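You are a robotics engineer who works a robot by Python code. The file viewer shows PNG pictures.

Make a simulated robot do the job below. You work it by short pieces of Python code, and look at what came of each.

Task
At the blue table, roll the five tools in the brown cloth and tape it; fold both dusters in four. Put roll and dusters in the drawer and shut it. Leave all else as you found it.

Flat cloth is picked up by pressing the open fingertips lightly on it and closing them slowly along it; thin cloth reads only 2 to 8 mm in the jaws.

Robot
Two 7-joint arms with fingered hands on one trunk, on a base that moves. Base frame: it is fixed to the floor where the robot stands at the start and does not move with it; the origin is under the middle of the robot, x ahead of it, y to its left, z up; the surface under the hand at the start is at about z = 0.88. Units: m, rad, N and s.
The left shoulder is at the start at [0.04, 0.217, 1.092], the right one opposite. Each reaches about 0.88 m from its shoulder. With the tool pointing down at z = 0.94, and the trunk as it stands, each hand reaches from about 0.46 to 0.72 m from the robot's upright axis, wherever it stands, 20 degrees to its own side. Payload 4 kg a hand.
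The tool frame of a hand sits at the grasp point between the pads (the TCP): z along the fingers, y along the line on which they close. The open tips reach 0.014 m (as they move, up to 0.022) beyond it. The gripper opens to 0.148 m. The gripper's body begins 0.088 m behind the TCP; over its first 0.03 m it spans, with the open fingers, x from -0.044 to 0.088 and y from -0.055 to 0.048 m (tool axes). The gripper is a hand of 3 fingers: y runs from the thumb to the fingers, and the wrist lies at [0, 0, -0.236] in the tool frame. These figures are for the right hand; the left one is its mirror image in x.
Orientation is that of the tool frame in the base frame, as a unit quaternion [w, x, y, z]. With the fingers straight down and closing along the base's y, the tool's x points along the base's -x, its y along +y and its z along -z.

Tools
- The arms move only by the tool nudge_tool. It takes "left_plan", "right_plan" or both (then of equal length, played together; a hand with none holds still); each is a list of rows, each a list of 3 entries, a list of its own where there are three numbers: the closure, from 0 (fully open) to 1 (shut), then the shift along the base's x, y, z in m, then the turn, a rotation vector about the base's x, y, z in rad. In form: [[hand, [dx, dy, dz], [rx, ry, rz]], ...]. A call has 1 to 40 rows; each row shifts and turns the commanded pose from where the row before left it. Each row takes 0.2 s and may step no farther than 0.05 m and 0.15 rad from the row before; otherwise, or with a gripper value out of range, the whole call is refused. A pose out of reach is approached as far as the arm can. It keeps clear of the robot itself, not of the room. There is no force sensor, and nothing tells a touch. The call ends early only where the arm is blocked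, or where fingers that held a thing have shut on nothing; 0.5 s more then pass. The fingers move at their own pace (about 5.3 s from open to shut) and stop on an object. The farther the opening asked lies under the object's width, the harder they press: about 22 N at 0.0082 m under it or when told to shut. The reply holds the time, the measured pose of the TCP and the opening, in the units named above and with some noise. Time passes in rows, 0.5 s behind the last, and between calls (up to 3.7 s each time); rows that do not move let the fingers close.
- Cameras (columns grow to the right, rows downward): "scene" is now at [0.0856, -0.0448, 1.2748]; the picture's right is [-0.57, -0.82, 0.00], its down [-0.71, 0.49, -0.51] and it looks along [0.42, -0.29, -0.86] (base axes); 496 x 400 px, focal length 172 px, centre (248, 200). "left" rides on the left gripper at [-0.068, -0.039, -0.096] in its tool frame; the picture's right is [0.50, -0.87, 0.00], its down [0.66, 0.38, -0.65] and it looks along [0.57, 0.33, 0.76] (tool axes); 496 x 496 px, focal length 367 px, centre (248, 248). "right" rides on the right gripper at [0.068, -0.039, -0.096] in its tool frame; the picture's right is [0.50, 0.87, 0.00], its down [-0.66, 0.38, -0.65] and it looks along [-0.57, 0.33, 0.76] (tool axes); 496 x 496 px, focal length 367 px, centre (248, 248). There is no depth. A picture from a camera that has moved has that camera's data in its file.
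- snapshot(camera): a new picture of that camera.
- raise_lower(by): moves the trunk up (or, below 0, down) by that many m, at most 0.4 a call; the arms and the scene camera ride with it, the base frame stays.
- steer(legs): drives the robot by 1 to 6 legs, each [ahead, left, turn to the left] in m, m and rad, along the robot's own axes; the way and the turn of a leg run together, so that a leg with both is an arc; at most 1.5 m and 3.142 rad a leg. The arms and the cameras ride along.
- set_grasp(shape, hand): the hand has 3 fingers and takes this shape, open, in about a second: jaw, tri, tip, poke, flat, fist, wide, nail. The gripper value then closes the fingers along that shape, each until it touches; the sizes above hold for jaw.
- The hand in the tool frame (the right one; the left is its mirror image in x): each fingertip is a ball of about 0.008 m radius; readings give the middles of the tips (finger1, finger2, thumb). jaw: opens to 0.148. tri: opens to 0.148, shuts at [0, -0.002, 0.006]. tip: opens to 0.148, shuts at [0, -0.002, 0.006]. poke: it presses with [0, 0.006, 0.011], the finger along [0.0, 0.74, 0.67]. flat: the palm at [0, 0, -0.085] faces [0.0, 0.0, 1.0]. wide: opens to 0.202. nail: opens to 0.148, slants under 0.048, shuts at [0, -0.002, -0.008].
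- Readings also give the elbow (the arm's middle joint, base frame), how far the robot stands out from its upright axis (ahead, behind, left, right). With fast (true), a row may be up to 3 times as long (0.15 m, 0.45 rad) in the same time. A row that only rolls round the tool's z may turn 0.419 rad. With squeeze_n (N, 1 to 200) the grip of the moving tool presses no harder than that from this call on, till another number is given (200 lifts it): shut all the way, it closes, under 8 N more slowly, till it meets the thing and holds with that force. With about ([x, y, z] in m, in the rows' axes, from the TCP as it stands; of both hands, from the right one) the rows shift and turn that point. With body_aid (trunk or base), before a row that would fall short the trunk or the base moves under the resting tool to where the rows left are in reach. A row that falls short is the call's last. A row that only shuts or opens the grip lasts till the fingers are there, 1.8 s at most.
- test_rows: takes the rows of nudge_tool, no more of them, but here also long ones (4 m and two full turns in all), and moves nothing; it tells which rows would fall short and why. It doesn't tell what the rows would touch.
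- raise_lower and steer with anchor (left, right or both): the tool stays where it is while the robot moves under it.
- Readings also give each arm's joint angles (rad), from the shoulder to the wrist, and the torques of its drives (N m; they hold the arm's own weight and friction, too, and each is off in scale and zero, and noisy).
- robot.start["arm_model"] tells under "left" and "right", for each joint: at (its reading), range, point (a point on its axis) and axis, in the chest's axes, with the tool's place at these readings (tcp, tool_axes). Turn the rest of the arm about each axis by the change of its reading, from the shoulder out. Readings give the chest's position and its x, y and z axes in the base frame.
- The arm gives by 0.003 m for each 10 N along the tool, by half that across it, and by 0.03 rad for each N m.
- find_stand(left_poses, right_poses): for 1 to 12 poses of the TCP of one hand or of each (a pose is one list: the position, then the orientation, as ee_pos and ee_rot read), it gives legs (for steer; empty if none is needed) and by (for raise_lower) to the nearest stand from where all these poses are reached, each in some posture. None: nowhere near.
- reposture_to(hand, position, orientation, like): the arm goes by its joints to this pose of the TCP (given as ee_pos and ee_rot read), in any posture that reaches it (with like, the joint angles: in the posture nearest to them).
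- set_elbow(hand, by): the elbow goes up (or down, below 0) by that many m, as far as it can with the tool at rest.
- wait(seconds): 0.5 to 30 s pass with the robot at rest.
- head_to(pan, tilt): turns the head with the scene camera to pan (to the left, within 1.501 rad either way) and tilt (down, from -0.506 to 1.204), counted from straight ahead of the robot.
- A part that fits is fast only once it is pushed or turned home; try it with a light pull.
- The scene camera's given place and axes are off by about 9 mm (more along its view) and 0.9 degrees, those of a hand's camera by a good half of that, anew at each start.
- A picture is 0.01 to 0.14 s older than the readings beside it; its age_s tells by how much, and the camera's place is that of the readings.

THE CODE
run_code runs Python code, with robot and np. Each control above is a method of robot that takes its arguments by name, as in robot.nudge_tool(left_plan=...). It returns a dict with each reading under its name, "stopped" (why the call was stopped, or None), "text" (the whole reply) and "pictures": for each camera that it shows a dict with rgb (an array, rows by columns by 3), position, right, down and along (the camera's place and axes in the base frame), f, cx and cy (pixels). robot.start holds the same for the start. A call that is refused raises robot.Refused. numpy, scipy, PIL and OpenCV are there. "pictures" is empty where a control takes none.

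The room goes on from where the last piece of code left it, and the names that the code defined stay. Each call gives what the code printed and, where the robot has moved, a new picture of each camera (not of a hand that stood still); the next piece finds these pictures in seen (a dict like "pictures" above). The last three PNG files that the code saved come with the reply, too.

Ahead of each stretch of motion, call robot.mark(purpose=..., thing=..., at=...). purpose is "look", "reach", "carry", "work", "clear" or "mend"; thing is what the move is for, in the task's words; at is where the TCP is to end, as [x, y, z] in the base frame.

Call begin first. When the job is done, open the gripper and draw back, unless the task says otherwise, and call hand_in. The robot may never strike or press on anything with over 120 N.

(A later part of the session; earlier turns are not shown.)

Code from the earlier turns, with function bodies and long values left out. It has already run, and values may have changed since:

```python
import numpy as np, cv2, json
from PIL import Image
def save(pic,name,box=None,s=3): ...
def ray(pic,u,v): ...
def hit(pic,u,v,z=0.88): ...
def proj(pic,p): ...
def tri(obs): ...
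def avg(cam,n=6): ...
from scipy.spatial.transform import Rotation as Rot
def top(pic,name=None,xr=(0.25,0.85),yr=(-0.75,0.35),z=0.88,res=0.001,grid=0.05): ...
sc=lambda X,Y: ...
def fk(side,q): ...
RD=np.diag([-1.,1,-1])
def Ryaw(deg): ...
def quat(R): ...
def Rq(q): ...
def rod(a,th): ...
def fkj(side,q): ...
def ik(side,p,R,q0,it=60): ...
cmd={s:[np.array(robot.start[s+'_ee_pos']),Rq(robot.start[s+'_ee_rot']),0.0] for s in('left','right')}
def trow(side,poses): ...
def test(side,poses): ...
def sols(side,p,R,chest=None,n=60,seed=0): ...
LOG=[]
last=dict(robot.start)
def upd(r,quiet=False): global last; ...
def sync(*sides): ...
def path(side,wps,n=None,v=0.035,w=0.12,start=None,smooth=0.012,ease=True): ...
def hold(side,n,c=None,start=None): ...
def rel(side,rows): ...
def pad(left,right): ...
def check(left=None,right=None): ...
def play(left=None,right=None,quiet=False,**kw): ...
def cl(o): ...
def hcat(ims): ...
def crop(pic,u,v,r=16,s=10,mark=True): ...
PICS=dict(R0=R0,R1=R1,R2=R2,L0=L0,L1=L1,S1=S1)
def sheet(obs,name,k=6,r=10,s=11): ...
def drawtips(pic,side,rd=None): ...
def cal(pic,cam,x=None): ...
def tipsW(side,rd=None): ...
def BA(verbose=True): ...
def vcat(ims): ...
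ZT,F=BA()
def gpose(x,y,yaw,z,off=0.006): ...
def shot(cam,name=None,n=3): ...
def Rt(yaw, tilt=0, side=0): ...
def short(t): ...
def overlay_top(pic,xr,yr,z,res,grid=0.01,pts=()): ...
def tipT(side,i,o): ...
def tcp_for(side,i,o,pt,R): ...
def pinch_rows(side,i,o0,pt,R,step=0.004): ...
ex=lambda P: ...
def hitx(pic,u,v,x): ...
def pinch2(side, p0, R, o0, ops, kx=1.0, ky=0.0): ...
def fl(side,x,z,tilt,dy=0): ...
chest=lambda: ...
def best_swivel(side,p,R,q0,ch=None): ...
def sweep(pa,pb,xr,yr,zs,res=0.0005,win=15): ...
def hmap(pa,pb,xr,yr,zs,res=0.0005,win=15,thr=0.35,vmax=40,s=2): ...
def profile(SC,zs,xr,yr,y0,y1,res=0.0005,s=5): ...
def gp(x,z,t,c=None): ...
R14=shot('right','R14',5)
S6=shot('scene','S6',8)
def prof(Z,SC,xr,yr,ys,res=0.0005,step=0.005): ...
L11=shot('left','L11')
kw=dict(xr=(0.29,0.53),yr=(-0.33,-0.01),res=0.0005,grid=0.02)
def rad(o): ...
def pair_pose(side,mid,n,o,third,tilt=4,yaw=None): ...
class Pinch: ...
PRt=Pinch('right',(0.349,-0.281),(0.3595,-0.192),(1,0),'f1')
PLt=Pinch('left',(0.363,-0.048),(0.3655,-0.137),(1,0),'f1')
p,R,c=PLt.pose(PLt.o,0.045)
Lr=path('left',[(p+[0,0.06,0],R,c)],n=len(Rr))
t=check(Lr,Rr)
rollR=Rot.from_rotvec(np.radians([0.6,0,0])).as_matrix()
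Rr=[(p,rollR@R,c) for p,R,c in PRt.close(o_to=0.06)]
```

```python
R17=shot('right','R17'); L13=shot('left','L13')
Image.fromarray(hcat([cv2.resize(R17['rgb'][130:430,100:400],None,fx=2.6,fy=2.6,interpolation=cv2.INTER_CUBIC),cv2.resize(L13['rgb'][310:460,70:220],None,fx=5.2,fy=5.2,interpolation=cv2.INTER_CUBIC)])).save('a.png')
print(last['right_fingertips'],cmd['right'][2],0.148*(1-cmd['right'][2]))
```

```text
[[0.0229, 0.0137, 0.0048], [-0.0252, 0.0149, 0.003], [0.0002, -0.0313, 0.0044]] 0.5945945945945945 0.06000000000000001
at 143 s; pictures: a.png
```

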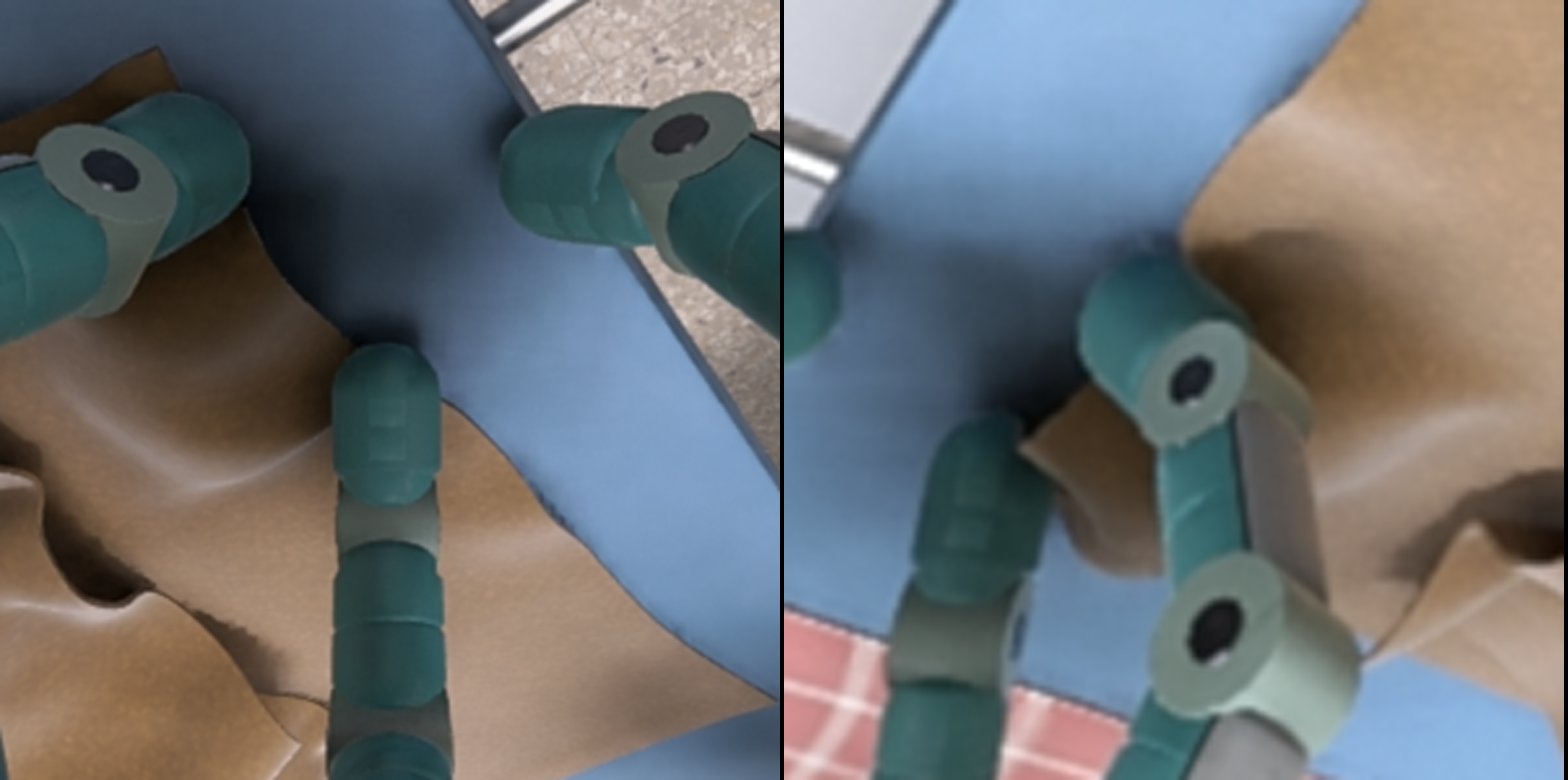

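```python
p,R,c=cmd['right']
Rr=[(p+[0,0,0.005],R,c),(p+[0.005,0,0.006],R,c),(p+[0.010,0,0.005],R,c),(p+[0.010,0,0.0003],R,c)]
ops=list(np.arange(0.046,0.0115,-0.0048))+[0.007,0.003,0,0]
p1=Rr[-1][0]
for o in ops:
    dr=(0.049-o)/2
    Rr.append((p1+[0.25*dr,0,0.0015*np.clip((0.04-o)/0.02,0,1)-0.25*dr*0.07],R,cl(o) if o>0.0115 else 1.0))
Rr+=path('right',[(Rr[-1][0]+[0.003,0,0.014],None,1)],n=3,start=Rr[-1])
r=play(None,Rr)
```

```text
t=146.0 stopped: stopped in row 7 (right hand): the held thing left the tool; the commanded pose is now the measured one | base [-0.0804, -0.1694, 0.0] chest [-0.0749, -0.1692, 1.0917]
  left [ 0.3395 -0.0333  0.9399] err mm [ 0.5 -0.1 -0.1] rot [ 0.1 -0.2 -0.2] open 0.086 q [ 1.81  0.62 -1.6   1.99 -1.93  1.96  1.81]
     tips [[0.2877, -0.0346, 0.9365], [0.3652, -0.0771, 0.9324], [0.3636, 0.0108, 0.932]] tau [19.94, -1.43, 4.1, -2.38, 0.16, 0.05, -0.03]
  right [ 0.3471 -0.235   0.896 ] err mm [ -7.9  -0.7 -13.3] rot [-0.1  0.2  0. ] open 0.0392 q [ 1.66  0.44 -1.55  1.91 -2.04  1.94  2.01]
     tips [[0.3211, -0.2322, 0.8929], [0.3623, -0.2149, 0.8897], [0.3571, -0.26, 0.8902]] tau [17.33, 0.54, 7.13, -0.34, -0.01, -0.08, 0.03]
STOPPED stopped in row 7 (right hand): the held thing left the tool; the commanded pose is now the measured one
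t=146.0 stopped: stopped in row 7 (right hand): the held thing left the tool; the commanded pose is now the measured one | base [-0.0804, -0.1694, 0.0] chest [-0.0749, -0.1692, 1.0917]
  left [ 0.3395 -0.0333  0.9399] err mm [ 0.5 -0.1 -0.1] rot [ 0.1 -0.2 -0.2] open 0.086 q [ 1.81  0.62 -1.6   1.99 -1.93  1.96  1.81]
     tips [[0.2877, -0.0346, 0.9365], [0.3652, -0.0771, 0.9324], [0.3636, 0.0108, 0.932]] tau [19.94, -1.43, 4.1, -2.38, 0.16, 0.05, -0.03]
  right [ 0.3471 -0.235   0.896 ] err mm [ -7.9  -0.7 -13.3] rot [-0.1  0.2  0. ] open 0.0392 q [ 1.66  0.44 -1.55  1.91 -2.04  1.94  2.01]
     tips [[0.3211, -0.2322, 0.8929], [0.3623, -0.2149, 0.8897], [0.3571, -0.26, 0.8902]] tau [17.33, 0.54, 7.13, -0.34, -0.01, -0.08, 0.03]
at 146 s; pictures: scene, right
```

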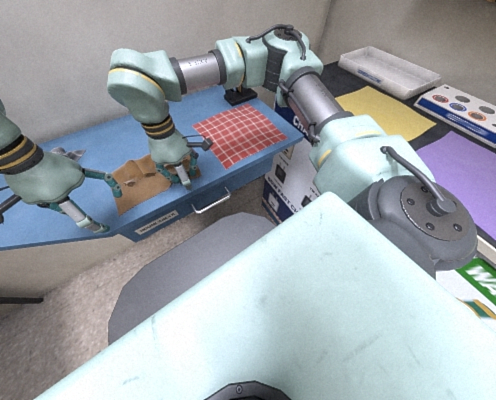

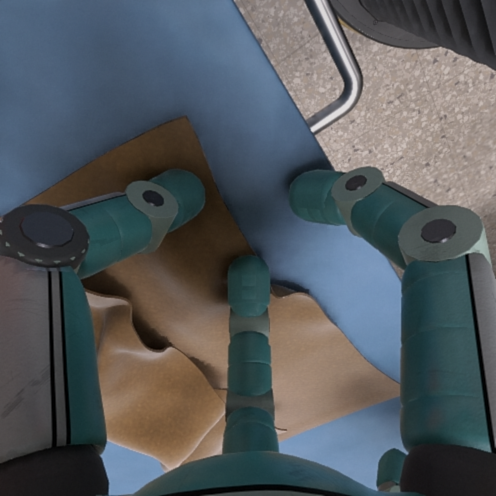

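```python
R18=shot('right','R18'); print('corner',hit(R18,185,116,ZT+0.001),'ridge',hit(R18,293,292,ZT+0.008),'edge',hit(R18,215,180,ZT+0.001),hit(R18,345,340,ZT+0.001))
cN=hit(R18,185,116,ZT+0.001)
cmd['right'][2]=cl(0.04)
PRt=Pinch('right',(cN[0]+0.015,cN[1]+0.005),(cN[0]+0.028,cN[1]+0.097),(1,0),'f1',z=0.8871)
robot.mark(purpose='mend',thing='near right corner of the brown cloth',at=PRt.pose(PRt.o)[0].tolist())
p,R,c=cmd['right']
Rr=[(p+[0,0,0.008],R,c),(p+[0,0,0.014],R,c)]
Rr+=path('right',[PRt.pose(PRt.o,0.016)],n=9,start=Rr[-1],ease=False)
Rr+=path('right',[PRt.pose(PRt.o)],n=4,start=Rr[-1],ease=False)
t=check(None,Rr); print(short(t))
if 'every row' in t: r=play(None,Rr)
```

```text
corner [ 0.3406 -0.2766  0.8804] ridge [ 0.3544 -0.1897  0.8874] edge [ 0.348  -0.2524  0.8804] [ 0.3554 -0.131   0.8804]
every row is in reach
t=150.2 stopped: None | base [-0.0804, -0.1693, 0.0] chest [-0.0754, -0.1689, 1.0918]
  left [ 0.3389 -0.0331  0.9402] err mm [-0.1  0.1  0.2] rot [ 0.2 -0.2 -0.2] open 0.086 q [ 1.81  0.62 -1.6   1.99 -1.93  1.96  1.81]
     tips [[0.2871, -0.0344, 0.9368], [0.3646, -0.0769, 0.9326], [0.363, 0.0111, 0.9324]] tau [19.22, -1.31, 4.32, -2.52, 0.13, 0.06, -0.11]
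  right [ 0.3363 -0.2208  0.897 ] err mm [0.3 1.1 2. ] rot [ 0.2 -0.3 -0.3] open 0.0911 q [ 1.65  0.4  -1.53  1.93 -2.05  1.94  2.09]
     tips [[0.284, -0.2121, 0.894], [0.3691, -0.179, 0.8896], [0.3557, -0.2715, 0.8886]] tau [15.36, 0.63, 5.21, -0.67, 0.0, -0.03, -0.02]
at 150 s; pictures: scene, right
```

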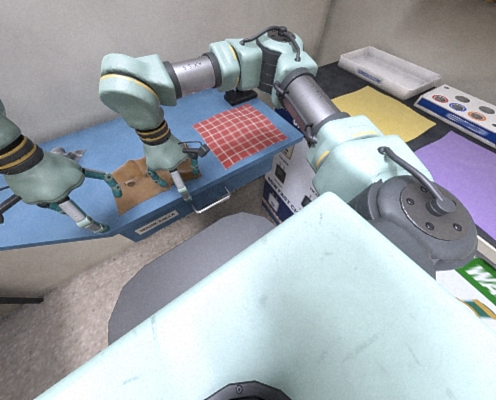

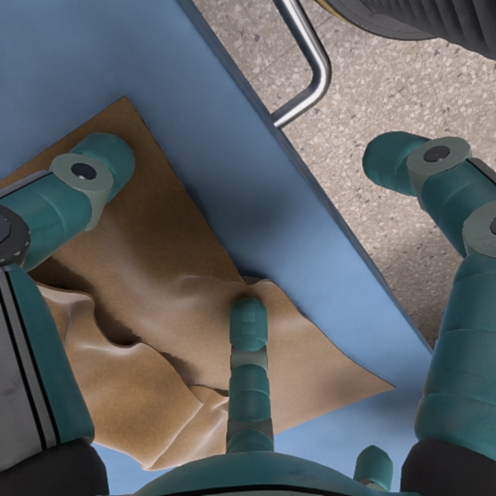

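```python
def close_rows(P,back=0.005):
    rows=P.close(); n=len(rows)
    return [(p-np.r_[P.n,0]*back*min(1,(i+1)/(n-3)),R,c) for i,(p,R,c) in enumerate(rows)]
def do_close(**rows):
    # plays closing rows; if the call is cut short, goes on from the present opening
    for k in range(4):
        r=play(rows.get('left'),rows.get('right'),quiet=True)
        if not r['stopped']: break
        for s in rows:
            o=r[s+'_opening']; rest=[x for x in rows[s] if x[2]>=1 or 0.148*(1-x[2])<o-0.002]
            rows[s]=rest
    return r
robot.mark(purpose='work',thing='near edge of the brown cloth',at=PRt.pose(0)[0].tolist())
Rr=close_rows(PRt)
r=do_close(right=Rr)
r=play(None,path('right',[(cmd['right'][0]+[0.003,-0.012,0.016],None,1)],n=3))
```

```text
t=161.6 stopped: stopped in row 3 (right hand): the held thing left the tool; the commanded pose is now the measured one | base [-0.0804, -0.1693, 0.0] chest [-0.0745, -0.169, 1.0917]
  left [ 0.3395 -0.0331  0.9398] err mm [ 0.5  0.1 -0.2] rot [ 0.1 -0.2 -0.2] open 0.086 q [ 1.81  0.62 -1.6   1.99 -1.93  1.96  1.81]
     tips [[0.2877, -0.0344, 0.9364], [0.3652, -0.0769, 0.9323], [0.3636, 0.011, 0.9319]] tau [20.18, -1.27, 4.7, -2.11, 0.15, -0.04, -0.02]
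  right [ 0.3573 -0.2352  0.9099] err mm [ 0.7  1.2 -1.3] rot [ 0.1  0.  -0.3] open 0.0 q [ 1.69  0.43 -1.55  1.86 -2.02  1.96  1.99]
     tips [[0.3486, -0.2346, 0.9036], [0.3616, -0.2293, 0.9031], [0.3601, -0.2423, 0.9018]] tau [18.19, -0.07, 7.69, -0.67, 0.19, 0.08, 0.04]
STOPPED stopped in row 3 (right hand): the held thing left the tool; the commanded pose is now the measured one
t=161.6 stopped: stopped in row 3 (right hand): the held thing left the tool; the commanded pose is now the measured one | base [-0.0804, -0.1693, 0.0] chest [-0.0745, -0.169, 1.0917]
  left [ 0.3395 -0.0331  0.9398] err mm [ 0.5  0.1 -0.2] rot [ 0.1 -0.2 -0.2] open 0.086 q [ 1.81  0.62 -1.6   1.99 -1.93  1.96  1.81]
     tips [[0.2877, -0.0344, 0.9364], [0.3652, -0.0769, 0.9323], [0.3636, 0.011, 0.9319]] tau [20.18, -1.27, 4.7, -2.11, 0.15, -0.04, -0.02]
  right [ 0.3573 -0.2352  0.9099] err mm [ 0.7  1.2 -1.3] rot [ 0.1  0.  -0.3] open 0.0 q [ 1.69  0.43 -1.55  1.86 -2.02  1.96  1.99]
     tips [[0.3486, -0.2346, 0.9036], [0.3616, -0.2293, 0.9031], [0.3601, -0.2423, 0.9018]] tau [18.19, -0.07, 7.69, -0.67, 0.19, 0.08, 0.04]
at 162 s; pictures: scene, right
```

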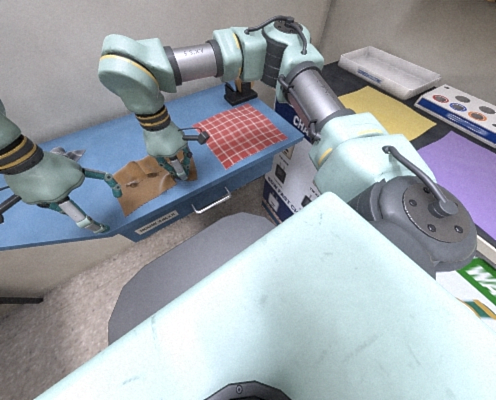

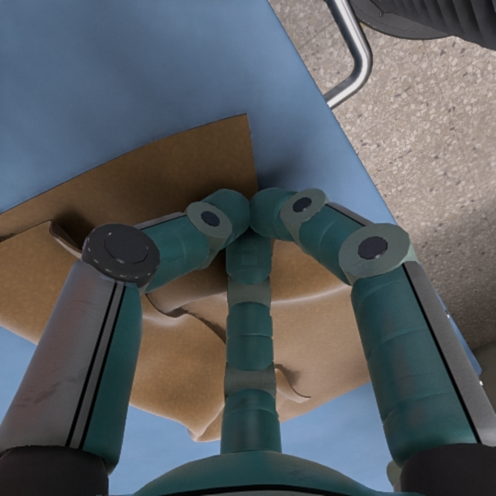

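```python
for r in LOG[-6:]: print(r['clock'],r['stopped'],r['right_ee_pos'],r['right_opening'])
L13=shot('left','L13'); S6=shot('scene','S6',8)
save(L13,'a.png',(40,200,340,496),3.5); save(S6,'b.png',(105,140,215,225),10)
```

```text
146.0 stopped in row 7 (right hand): the held thing left the tool; the commanded pose is now the measured one [0.3471, -0.235, 0.896] 0.0392
146.0 stopped in row 7 (right hand): the held thing left the tool; the commanded pose is now the measured one [0.3471, -0.235, 0.896] 0.0392
150.2 None [0.3363, -0.2208, 0.897] 0.0911
160.1 None [0.3544, -0.2231, 0.8935] 0.0126
161.6 stopped in row 3 (right hand): the held thing left the tool; the commanded pose is now the measured one [0.3573, -0.2352, 0.9099] 0.0
161.6 stopped in row 3 (right hand): the held thing left the tool; the commanded pose is now the measured one [0.3573, -0.2352, 0.9099] 0.0
at 162 s; pictures: a.png, b.png
```

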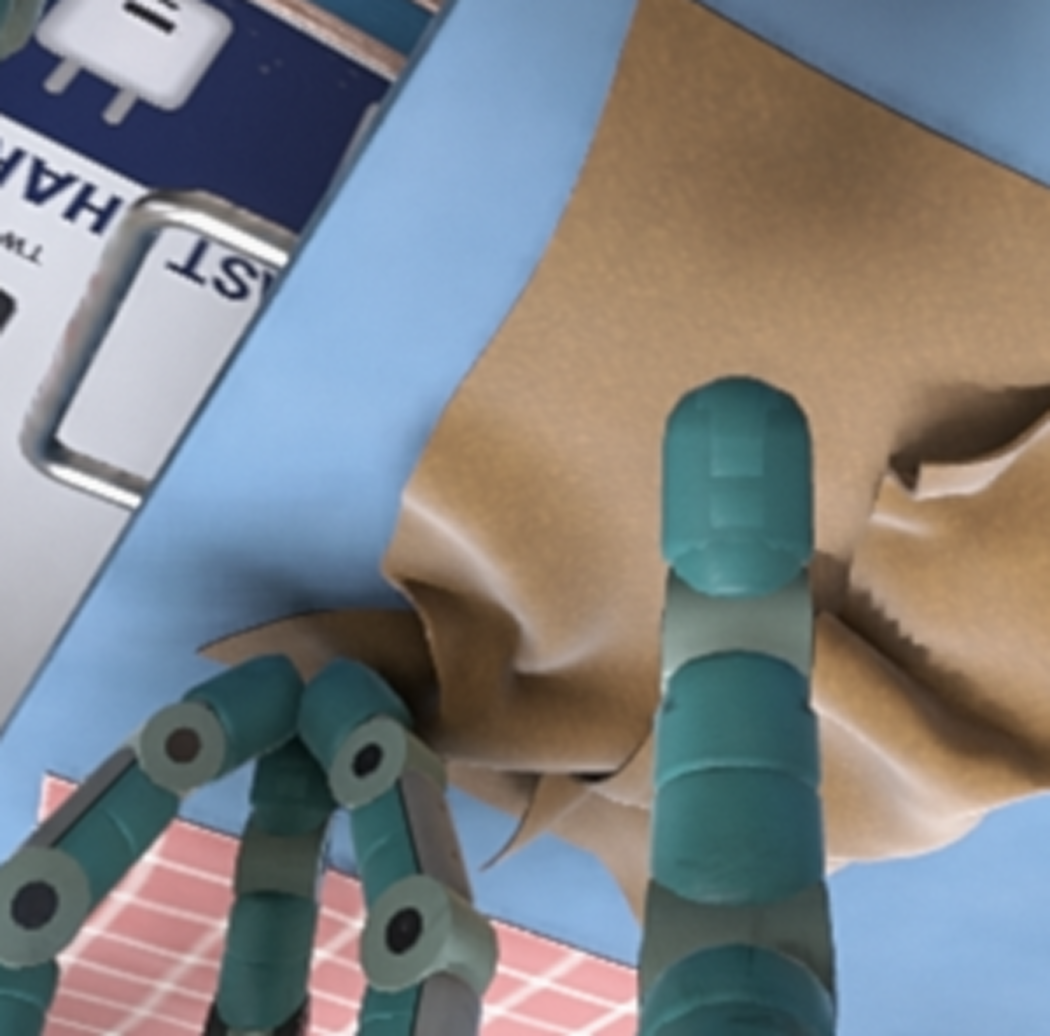

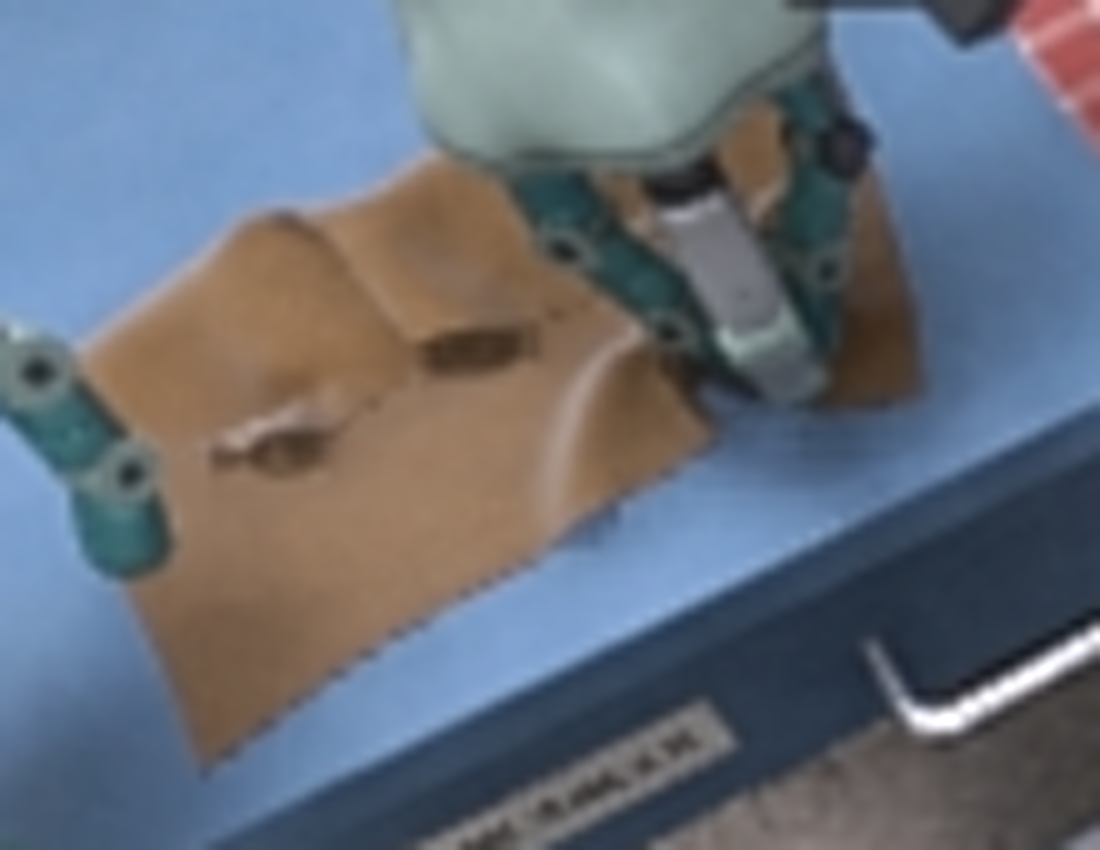

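```python
sync()
robot.mark(purpose='mend',thing='near edge of the brown cloth',at=[0.385,-0.23,0.90])
p,R,c=cmd['right']
Rr=path('right',[(p+[-0.005,0,0.03],Rt(45,0),cl(0.03)),([0.375,-0.235,0.955],Rt(87,18),cl(0.07))],n=13)
Lr=path('left',[([0.385,-0.04,0.955],Rt(87,22),None)],n=13)
t=check(Lr,Rr); print(short(t),max(np.linalg.norm(x[2]) for x in rel('right',Rr)))
r=play(Lr,Rr)
R19=shot('right','R19',5); L14=shot('left','L14',5); S6=shot('scene','S6',8)
kw=dict(xr=(0.30,0.46),yr=(-0.31,-0.02),res=0.0003,grid=0.01)
Image.fromarray(vcat([top(R19,None,z=ZT+0.001,**kw),top(L14,None,z=ZT+0.001,**kw)])).save('a.png'); save(S6,'b.png',(105,140,215,225),10)
```

```text
every row is in reach 0.11609314695582289
t=164.8 stopped: None | base [-0.0804, -0.1693, 0.0] chest [-0.0749, -0.169, 1.0917]
  left [ 0.3851 -0.0402  0.9549] err mm [ 0.1 -0.2 -0.1] rot [-0.1 -0.1 -0.1] open 0.086 q [ 1.95  0.64 -1.74  2.21 -2.2   1.69  1.02]
     tips [[0.3662, 0.0053, 0.9388], [0.361, -0.0829, 0.9399], [0.4342, -0.0432, 0.9681]] tau [17.79, -1.84, 4.18, -2.91, -0.27, -0.09, -0.13]
  right [ 0.3746 -0.235   0.9549] err mm [-0.4  0.  -0.1] rot [0.1 0.1 0.1] open 0.0706 q [ 1.92  0.43 -1.68  2.09 -2.15  1.79  1.16]
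     tips [[0.3532, -0.2726, 0.9415], [0.3572, -0.1975, 0.943], [0.4172, -0.2375, 0.9626]] tau [16.1, 0.51, 7.43, -2.57, -0.24, -0.12, 0.02]
at 165 s; pictures: scene, right, left, a.png, b.png
```

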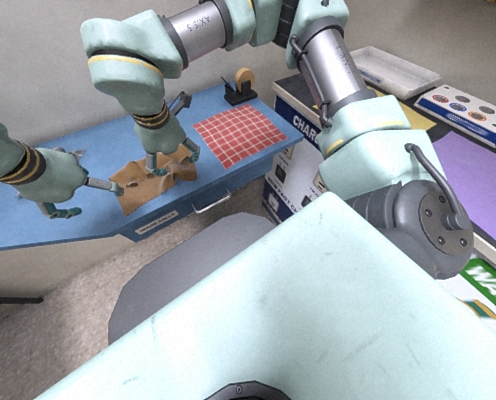

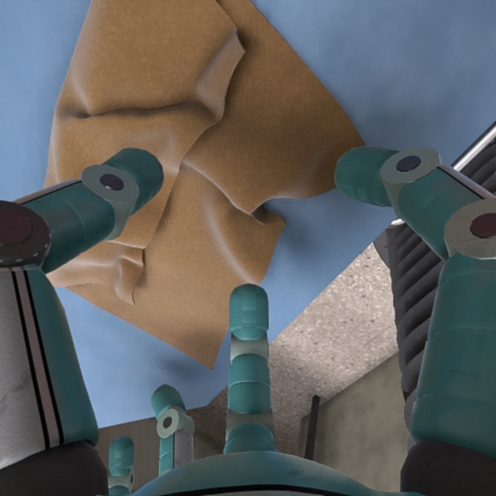

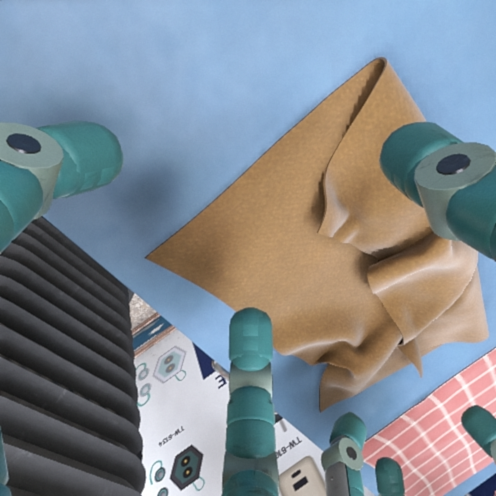

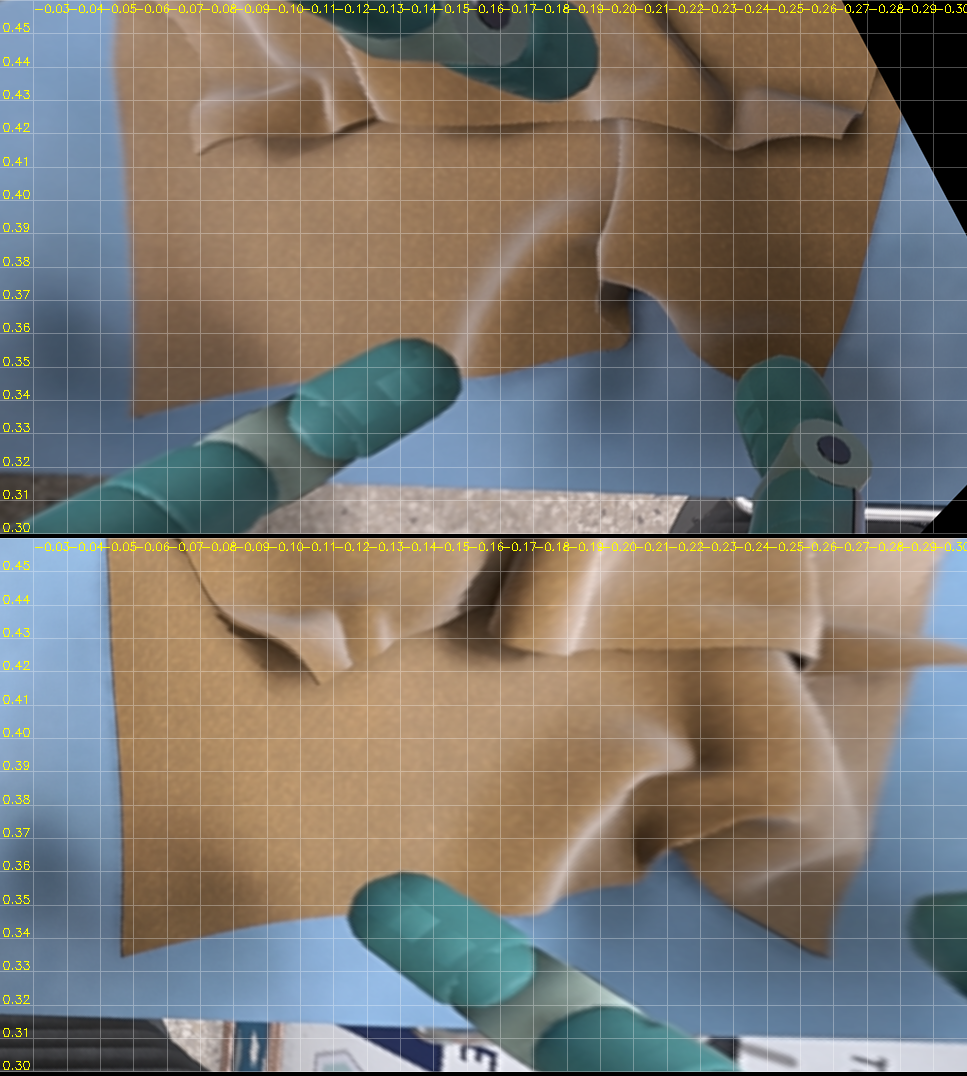

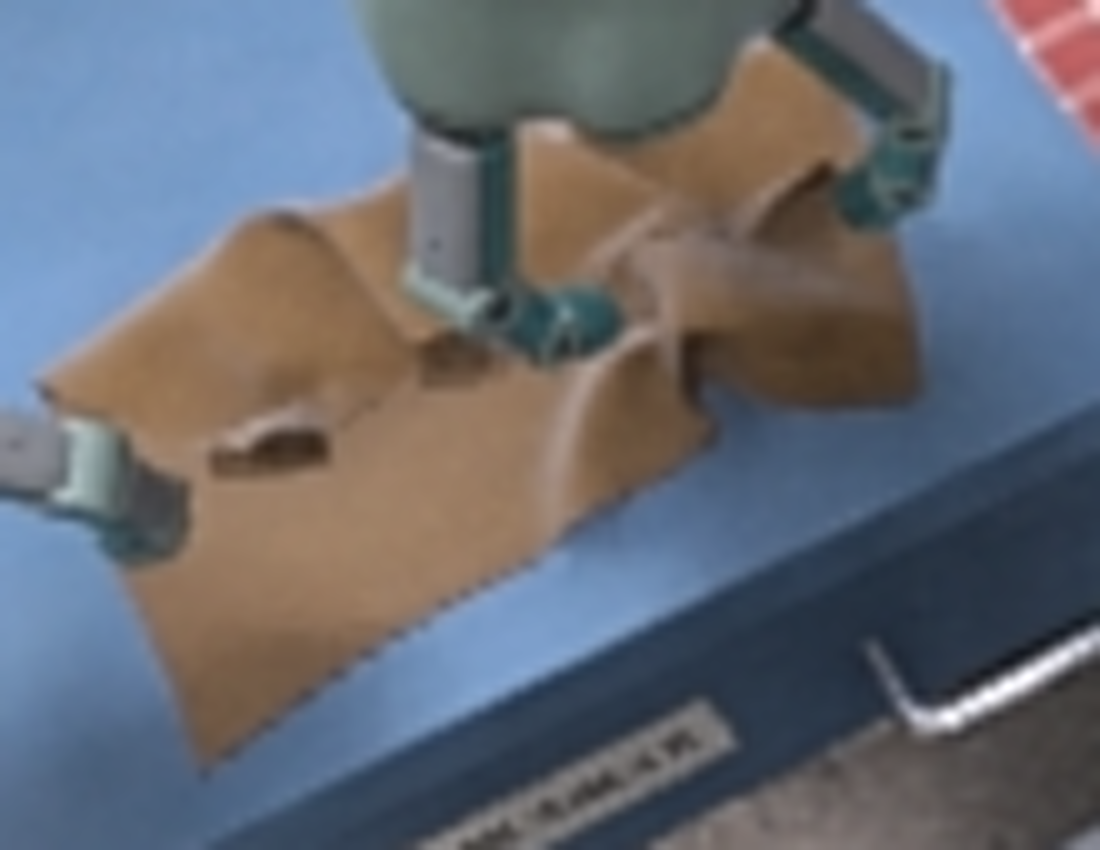

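```python
sync()
PRt=Pinch('right',(0.347,-0.2535),(0.384,-0.212),(-1,1),'thumb',z=0.8865,tilt=15)
print(PRt.o,PRt.pose(PRt.o)[0])
Rr=path('right',[PRt.pose(PRt.o,0.04),PRt.pose(PRt.o,0.01)],n=9,smooth=0.006)
Rr+=path('right',[PRt.pose(PRt.o)],n=3,start=Rr[-1],ease=False)
t=check(None,Rr); print(short(t),max(np.linalg.norm(x[2]) for x in rel('right',Rr)))
if 'every row' in t: r=play(None,Rr)
L14=shot('left','L14',3); save(L14,'a.png',(230,280,450,470),4)
```

```text
0.04820209097294113 [ 0.3759 -0.242   0.8964]
every row is in reach 0.10855121930769407
t=167.7 stopped: None | base [-0.0804, -0.1693, 0.0] chest [-0.0755, -0.1687, 1.0917]
  left [ 0.3846 -0.04    0.9551] err mm [-0.5  0.2  0.2] rot [0. 0. 0.] open 0.086 q [ 1.95  0.64 -1.74  2.21 -2.2   1.69  1.02]
     tips [[0.3657, 0.0055, 0.939], [0.3605, -0.0827, 0.9401], [0.4337, -0.043, 0.9683]] tau [18.45, -1.7, 4.17, -2.85, -0.29, -0.09, -0.03]
  right [ 0.3757 -0.2413  0.8991] err mm [-0.2  0.7  2.7] rot [-0.   0.1  0. ] open 0.0482 q [ 1.79  0.33 -1.72  1.97 -2.23  1.96  1.71]
     tips [[0.3472, -0.2537, 0.8906], [0.3842, -0.2112, 0.891], [0.4001, -0.2629, 0.9009]] tau [15.17, 0.48, 5.83, -1.44, 0.09, -0.06, -0.02]
at 168 s; pictures: scene, right, a.png
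```

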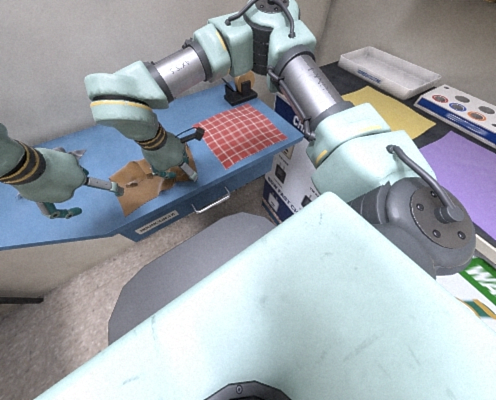

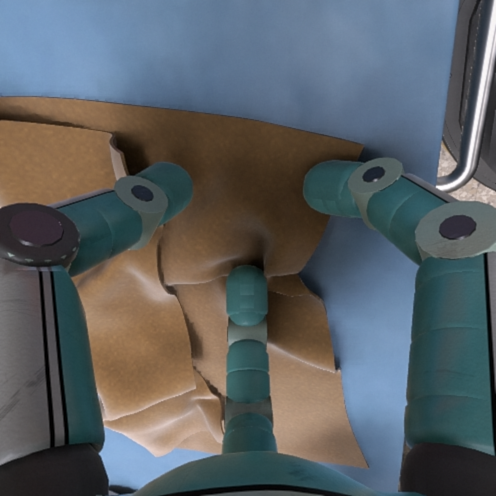

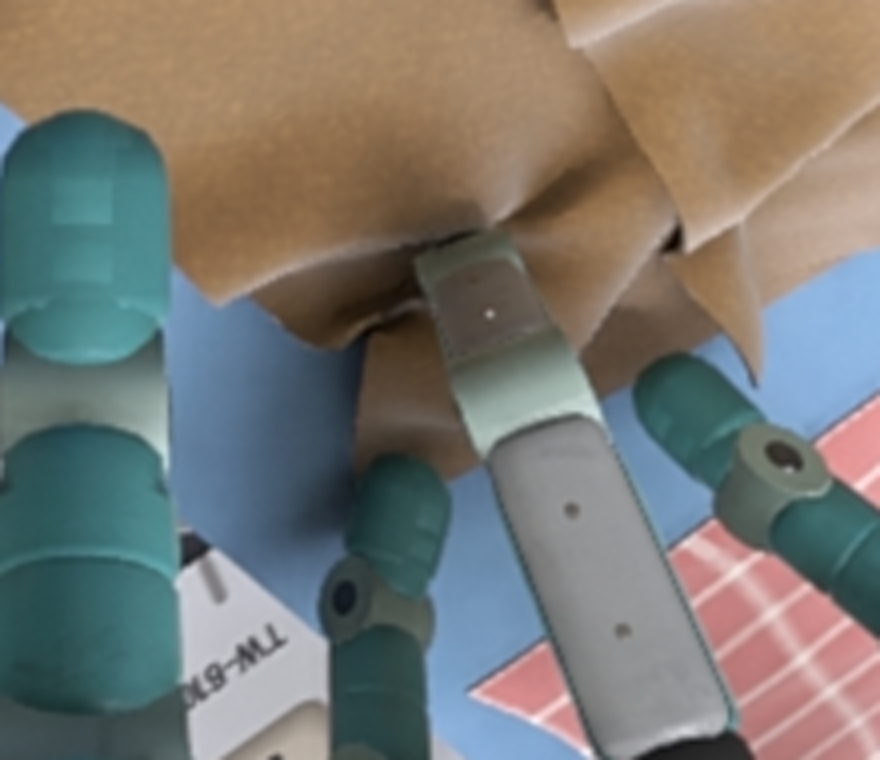

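```python
robot.mark(purpose='work',thing='near edge of the brown cloth',at=[0.362,-0.255,0.915])
PRt.mid[2]+=0.0012
Rr=close_rows(PRt,back=0.006)
r=do_close(right=Rr); print(r['clock'],r['right_opening'],r['right_fingertips'])
R20=shot('right',None,1)
r=play(None,path('right',[(cmd['right'][0]+[-0.003,-0.006,0.018],None,1)],n=3))
L14=shot('left','L14',3); save(L14,'a.png',(230,280,450,470),4); save(R20,'b.png',(130,100,400,370),3)
```

```text
170.4 0.0166 [[0.0067, 0.0043, 0.0022], [-0.0061, 0.0034, 0.002], [-0.0001, -0.0108, 0.0023]]
t=171.4 stopped: None | base [-0.0804, -0.1693, 0.0] chest [-0.0748, -0.1689, 1.0917]
  left [ 0.3852 -0.0399  0.9553] err mm [0.1 0.3 0.4] rot [0. 0. 0.] open 0.086 q [ 1.95  0.64 -1.74  2.21 -2.19  1.69  1.02]
     tips [[0.3663, 0.0056, 0.9392], [0.3611, -0.0826, 0.9403], [0.4343, -0.0429, 0.9685]] tau [18.45, -1.32, 4.19, -2.95, -0.41, -0.13, -0.04]
  right [ 0.3692 -0.2439  0.9139] err mm [ 0.5  0.4 -0.4] rot [-0.1  0.   0. ] open 0.0162 q [ 1.82  0.34 -1.71  2.   -2.21  1.98  1.71]
     tips [[0.363, -0.2472, 0.9118], [0.3729, -0.2359, 0.9114], [0.3775, -0.2512, 0.9145]] tau [17.86, 0.34, 7.55, -1.43, 0.11, 0.22, -0.03]
at 172 s; pictures: scene, right, a.png, b.png
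```

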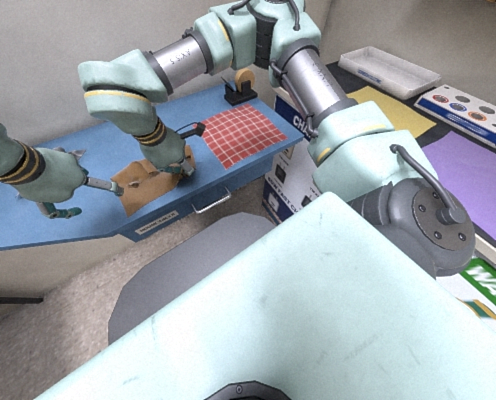

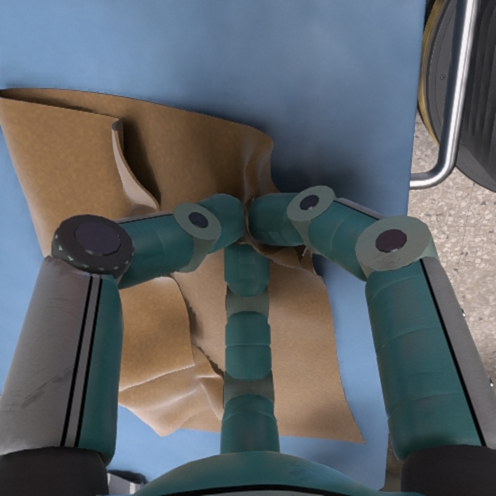

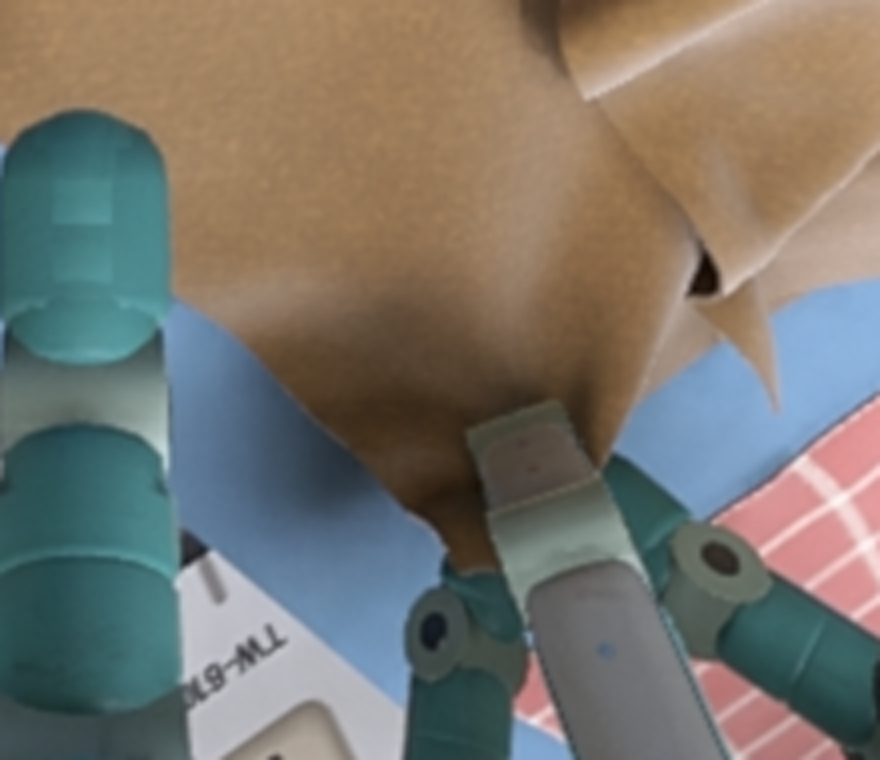

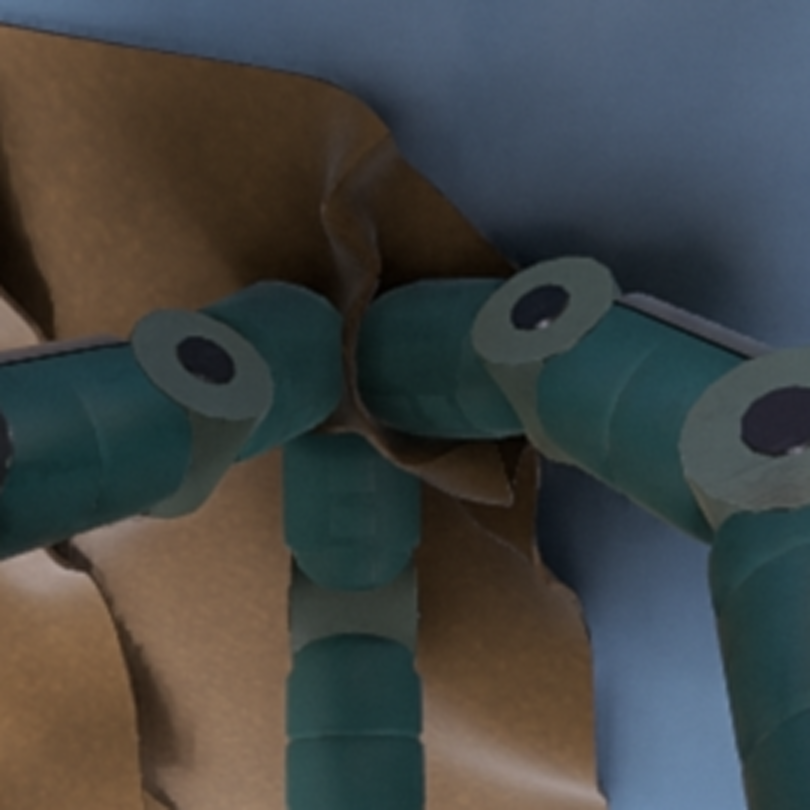

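```python
top(L14,'a.png',xr=(0.30,0.52),yr=(-0.31,-0.01),z=ZT+0.001,res=0.0003,grid=0.01)
```

```text
at 172 s; pictures: a.png
```

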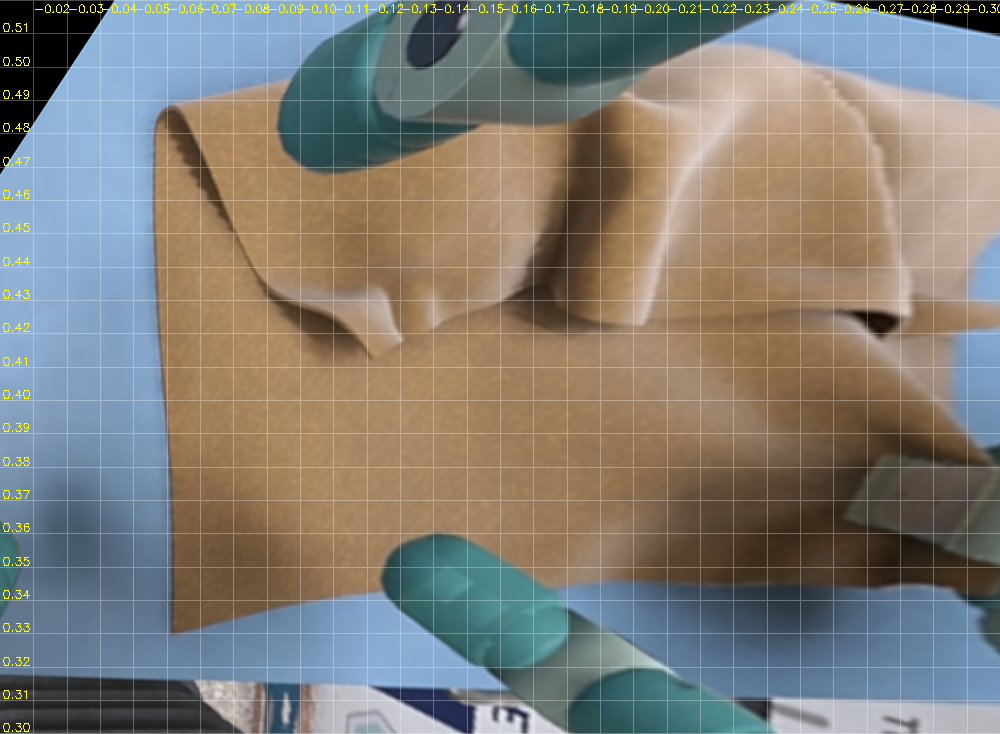

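```python
sync()
PLt=Pinch('left',(0.3415,-0.057),(0.354,-0.141),(-1,0),'thumb',z=0.8875,tilt=16)
robot.mark(purpose='reach',thing='near left corner of the brown cloth',at=PLt.pose(PLt.o)[0].tolist())
Lr=path('left',[PLt.pose(PLt.o,0.035),PLt.pose(PLt.o,0.01)],n=8,smooth=0.006)
Lr+=path('left',[PLt.pose(PLt.o)],n=3,start=Lr[-1],ease=False)
RH=Rot.from_rotvec([np.radians(7),0,0]).as_matrix()@Rt(68,6)
Rr=path('right',[(cmd['right'][0]+[0.002,-0.002,0],RH,1)],n=6)
t=check(Lr+PLt.close()[::4],Rr); print(short(t))
if 'every row' in t: r=play(Lr,Rr)
```

```text
every row is in reach
t=174.9 stopped: None | base [-0.0804, -0.1693, 0.0] chest [-0.0752, -0.1696, 1.0917]
  left [ 0.3692 -0.097   0.9021] err mm [-0.2 -1.2  2.1] rot [-0.   0.2 -0.2] open 0.0814 q [ 1.83  0.42 -1.74  2.12 -2.22  1.76  1.3 ]
     tips [[0.342, -0.0588, 0.8898], [0.3546, -0.1415, 0.8892], [0.4167, -0.0897, 0.9102]] tau [18.08, -0.68, 2.72, -2.19, 0.09, 0.03, -0.06]
  right [ 0.3717 -0.2455  0.914 ] err mm [0.5 0.4 0.1] rot [-0.1 -0.1 -0.1] open 0.0162 q [ 1.74  0.51 -1.6   1.99 -2.06  1.77  1.33]
     tips [[0.3667, -0.2503, 0.9117], [0.3722, -0.2364, 0.9131], [0.3819, -0.2494, 0.9124]] tau [17.18, -0.48, 7.66, -1.05, -0.03, -0.03, 0.01]
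at 175 s; pictures: scene, right, left
```

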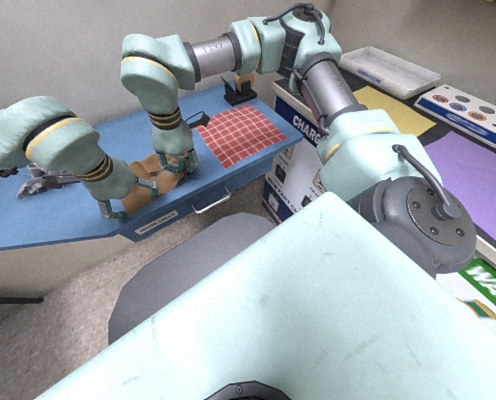

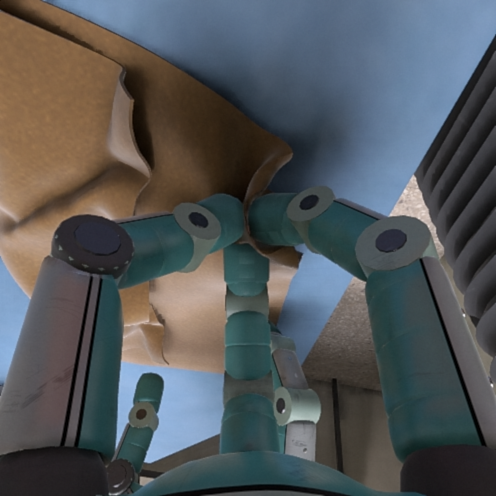

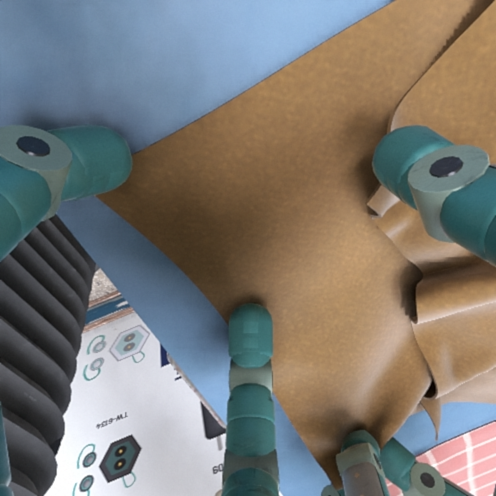

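```python
robot.mark(purpose='work',thing='near edge of the brown cloth',at=[0.365,-0.09,0.915])
PLt.slide=-0.004
Lr=close_rows(PLt,back=0.010)
r=do_close(left=Lr); print(r['clock'],r['left_opening'],r['left_fingertips'])
L15=shot('left',None,1)
r=play(path('left',[(cmd['left'][0]+[0.002,0.002,0.018],None,1)],n=3))
save(L15,'b.png',(100,100,370,370),3)
```

```text
182.1 0.0 [[-0.005, 0.0032, 0.0083], [0.0045, 0.0026, 0.0075], [0.0002, -0.0069, 0.0068]]
t=183.9 stopped: None | base [-0.0804, -0.1694, 0.0] chest [-0.0746, -0.1695, 1.0917]
  left [ 0.3614 -0.0919  0.9141] err mm [ 0.2 -0.7 -0.1] rot [ 0.2  0.1 -0. ] open 0.0 q [ 1.85  0.44 -1.73  2.15 -2.2   1.79  1.3 ]
     tips [[0.3581, -0.0855, 0.9059], [0.3604, -0.0989, 0.907], [0.3698, -0.0908, 0.9095]] tau [20.58, -1.03, 4.66, -2.36, -0.29, -0.04, 0.01]
  right [ 0.3719 -0.2455  0.9139] err mm [0.7 0.4 0. ] rot [-0.1 -0.1 -0.1] open 0.0162 q [ 1.74  0.51 -1.6   2.   -2.06  1.77  1.33]
     tips [[0.3669, -0.2503, 0.9116], [0.3724, -0.2364, 0.913], [0.3821, -0.2494, 0.9123]] tau [17.28, 0.02, 7.63, -1.03, 0.0, -0.03, 0.02]
at 184 s; pictures: scene, left, b.png
```

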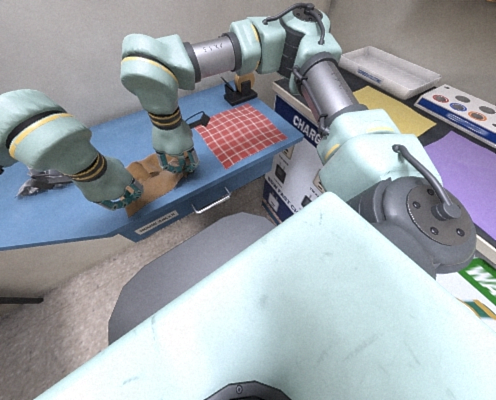

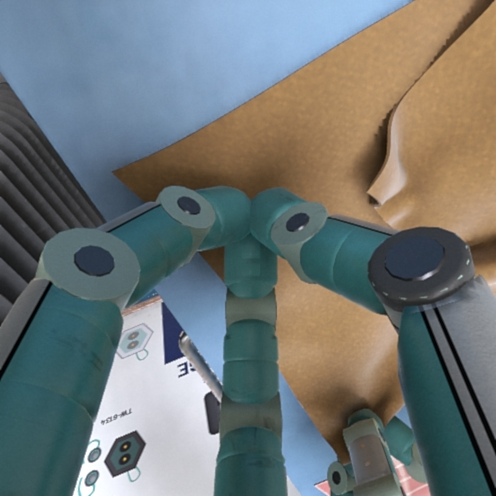

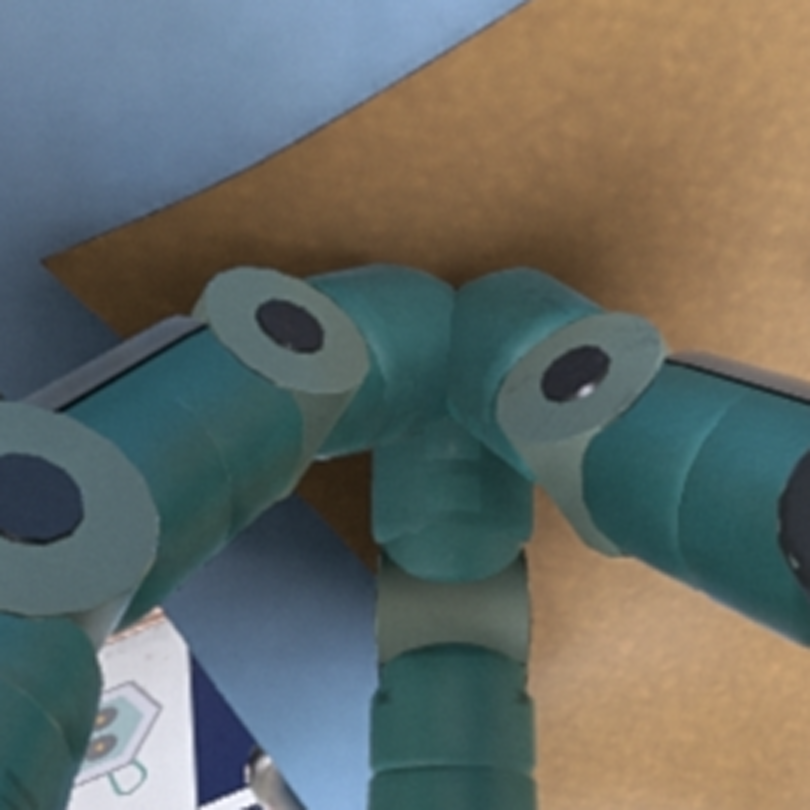

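```python
L16=shot('left','L16'); print('corner',hit(L16,112,172,ZT+0.001))
rd=LOG[-1]; Rr_=Rq(rd['right_ee_rot']); pr_=np.array(rd['right_ee_pos']); pc=shot('right',None,1)
camT={k:(Rr_.T@(np.array(pc[k])-(pr_ if k=='position' else 0))) for k in('position','right','down','along')}; camT.update(f=pc['f'],cx=248,cy=248)
for nm,o,uv,uv2 in[('jaw',0.148,(0,136),None),('jaw',0.085,(93,175),(0,228)),('jaw',0.055,(130,188),(10,228)),('jaw',0.04,(152,196),(48,229)),('jaw',0.027,(171,204),(70,232)),('jaw',0.0,(218,221),(132,252)),('nail',0.038,(117,183),(15,226))]:
    out=[]
    for w,xx in((uv,0.009),(uv2,0.012)):
        if w is None: continue
        oo,d=ray(camT,*w); out.append(oo+d*(xx-oo[0])/d[0])
    tip=np.array([0,-rad(o),0.006 if nm=='jaw' else -0.008]); v=tip-out[0]
    print(nm,o,[x.round(4) for x in out],'distal slant from vertical %.0f deg, len %.3f'%(np.degrees(np.arctan2(v[1],v[2])),np.hypot(v[1],v[2])))
save(PICS['R16'],'a.png',(0,110,200,290),5); save(PICS['L12'],'b.png',(60,330,220,470),6)
```

```text
corner [ 0.3274 -0.0627  0.8804]
jaw 0.148 [array([ 0.009 , -0.0743, -0.018 ])] distal slant from vertical -18 deg, len 0.025
jaw 0.085 [array([ 0.009 , -0.0522, -0.0172]), array([ 0.012 , -0.0604, -0.0487])] distal slant from vertical 4 deg, len 0.023
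jaw 0.055 [array([ 0.009 , -0.0425, -0.0158]), array([ 0.012 , -0.0591, -0.0479])] distal slant from vertical 18 deg, len 0.023
jaw 0.04 [array([ 0.009 , -0.0363, -0.015 ]), array([ 0.012 , -0.0535, -0.0446])] distal slant from vertical 22 deg, len 0.023
jaw 0.027 [array([ 0.009 , -0.0306, -0.0148]), array([ 0.012 , -0.0497, -0.0431])] distal slant from vertical 24 deg, len 0.023
jaw 0.0 [array([ 0.009 , -0.0155, -0.0128]), array([ 0.012 , -0.0367, -0.0421])] distal slant from vertical 22 deg, len 0.020
nail 0.038 [array([ 0.009 , -0.0461, -0.0161]), array([ 0.012 , -0.0586, -0.0469])] distal slant from vertical 67 deg, len 0.021
at 184 s; pictures: a.png, b.png
```

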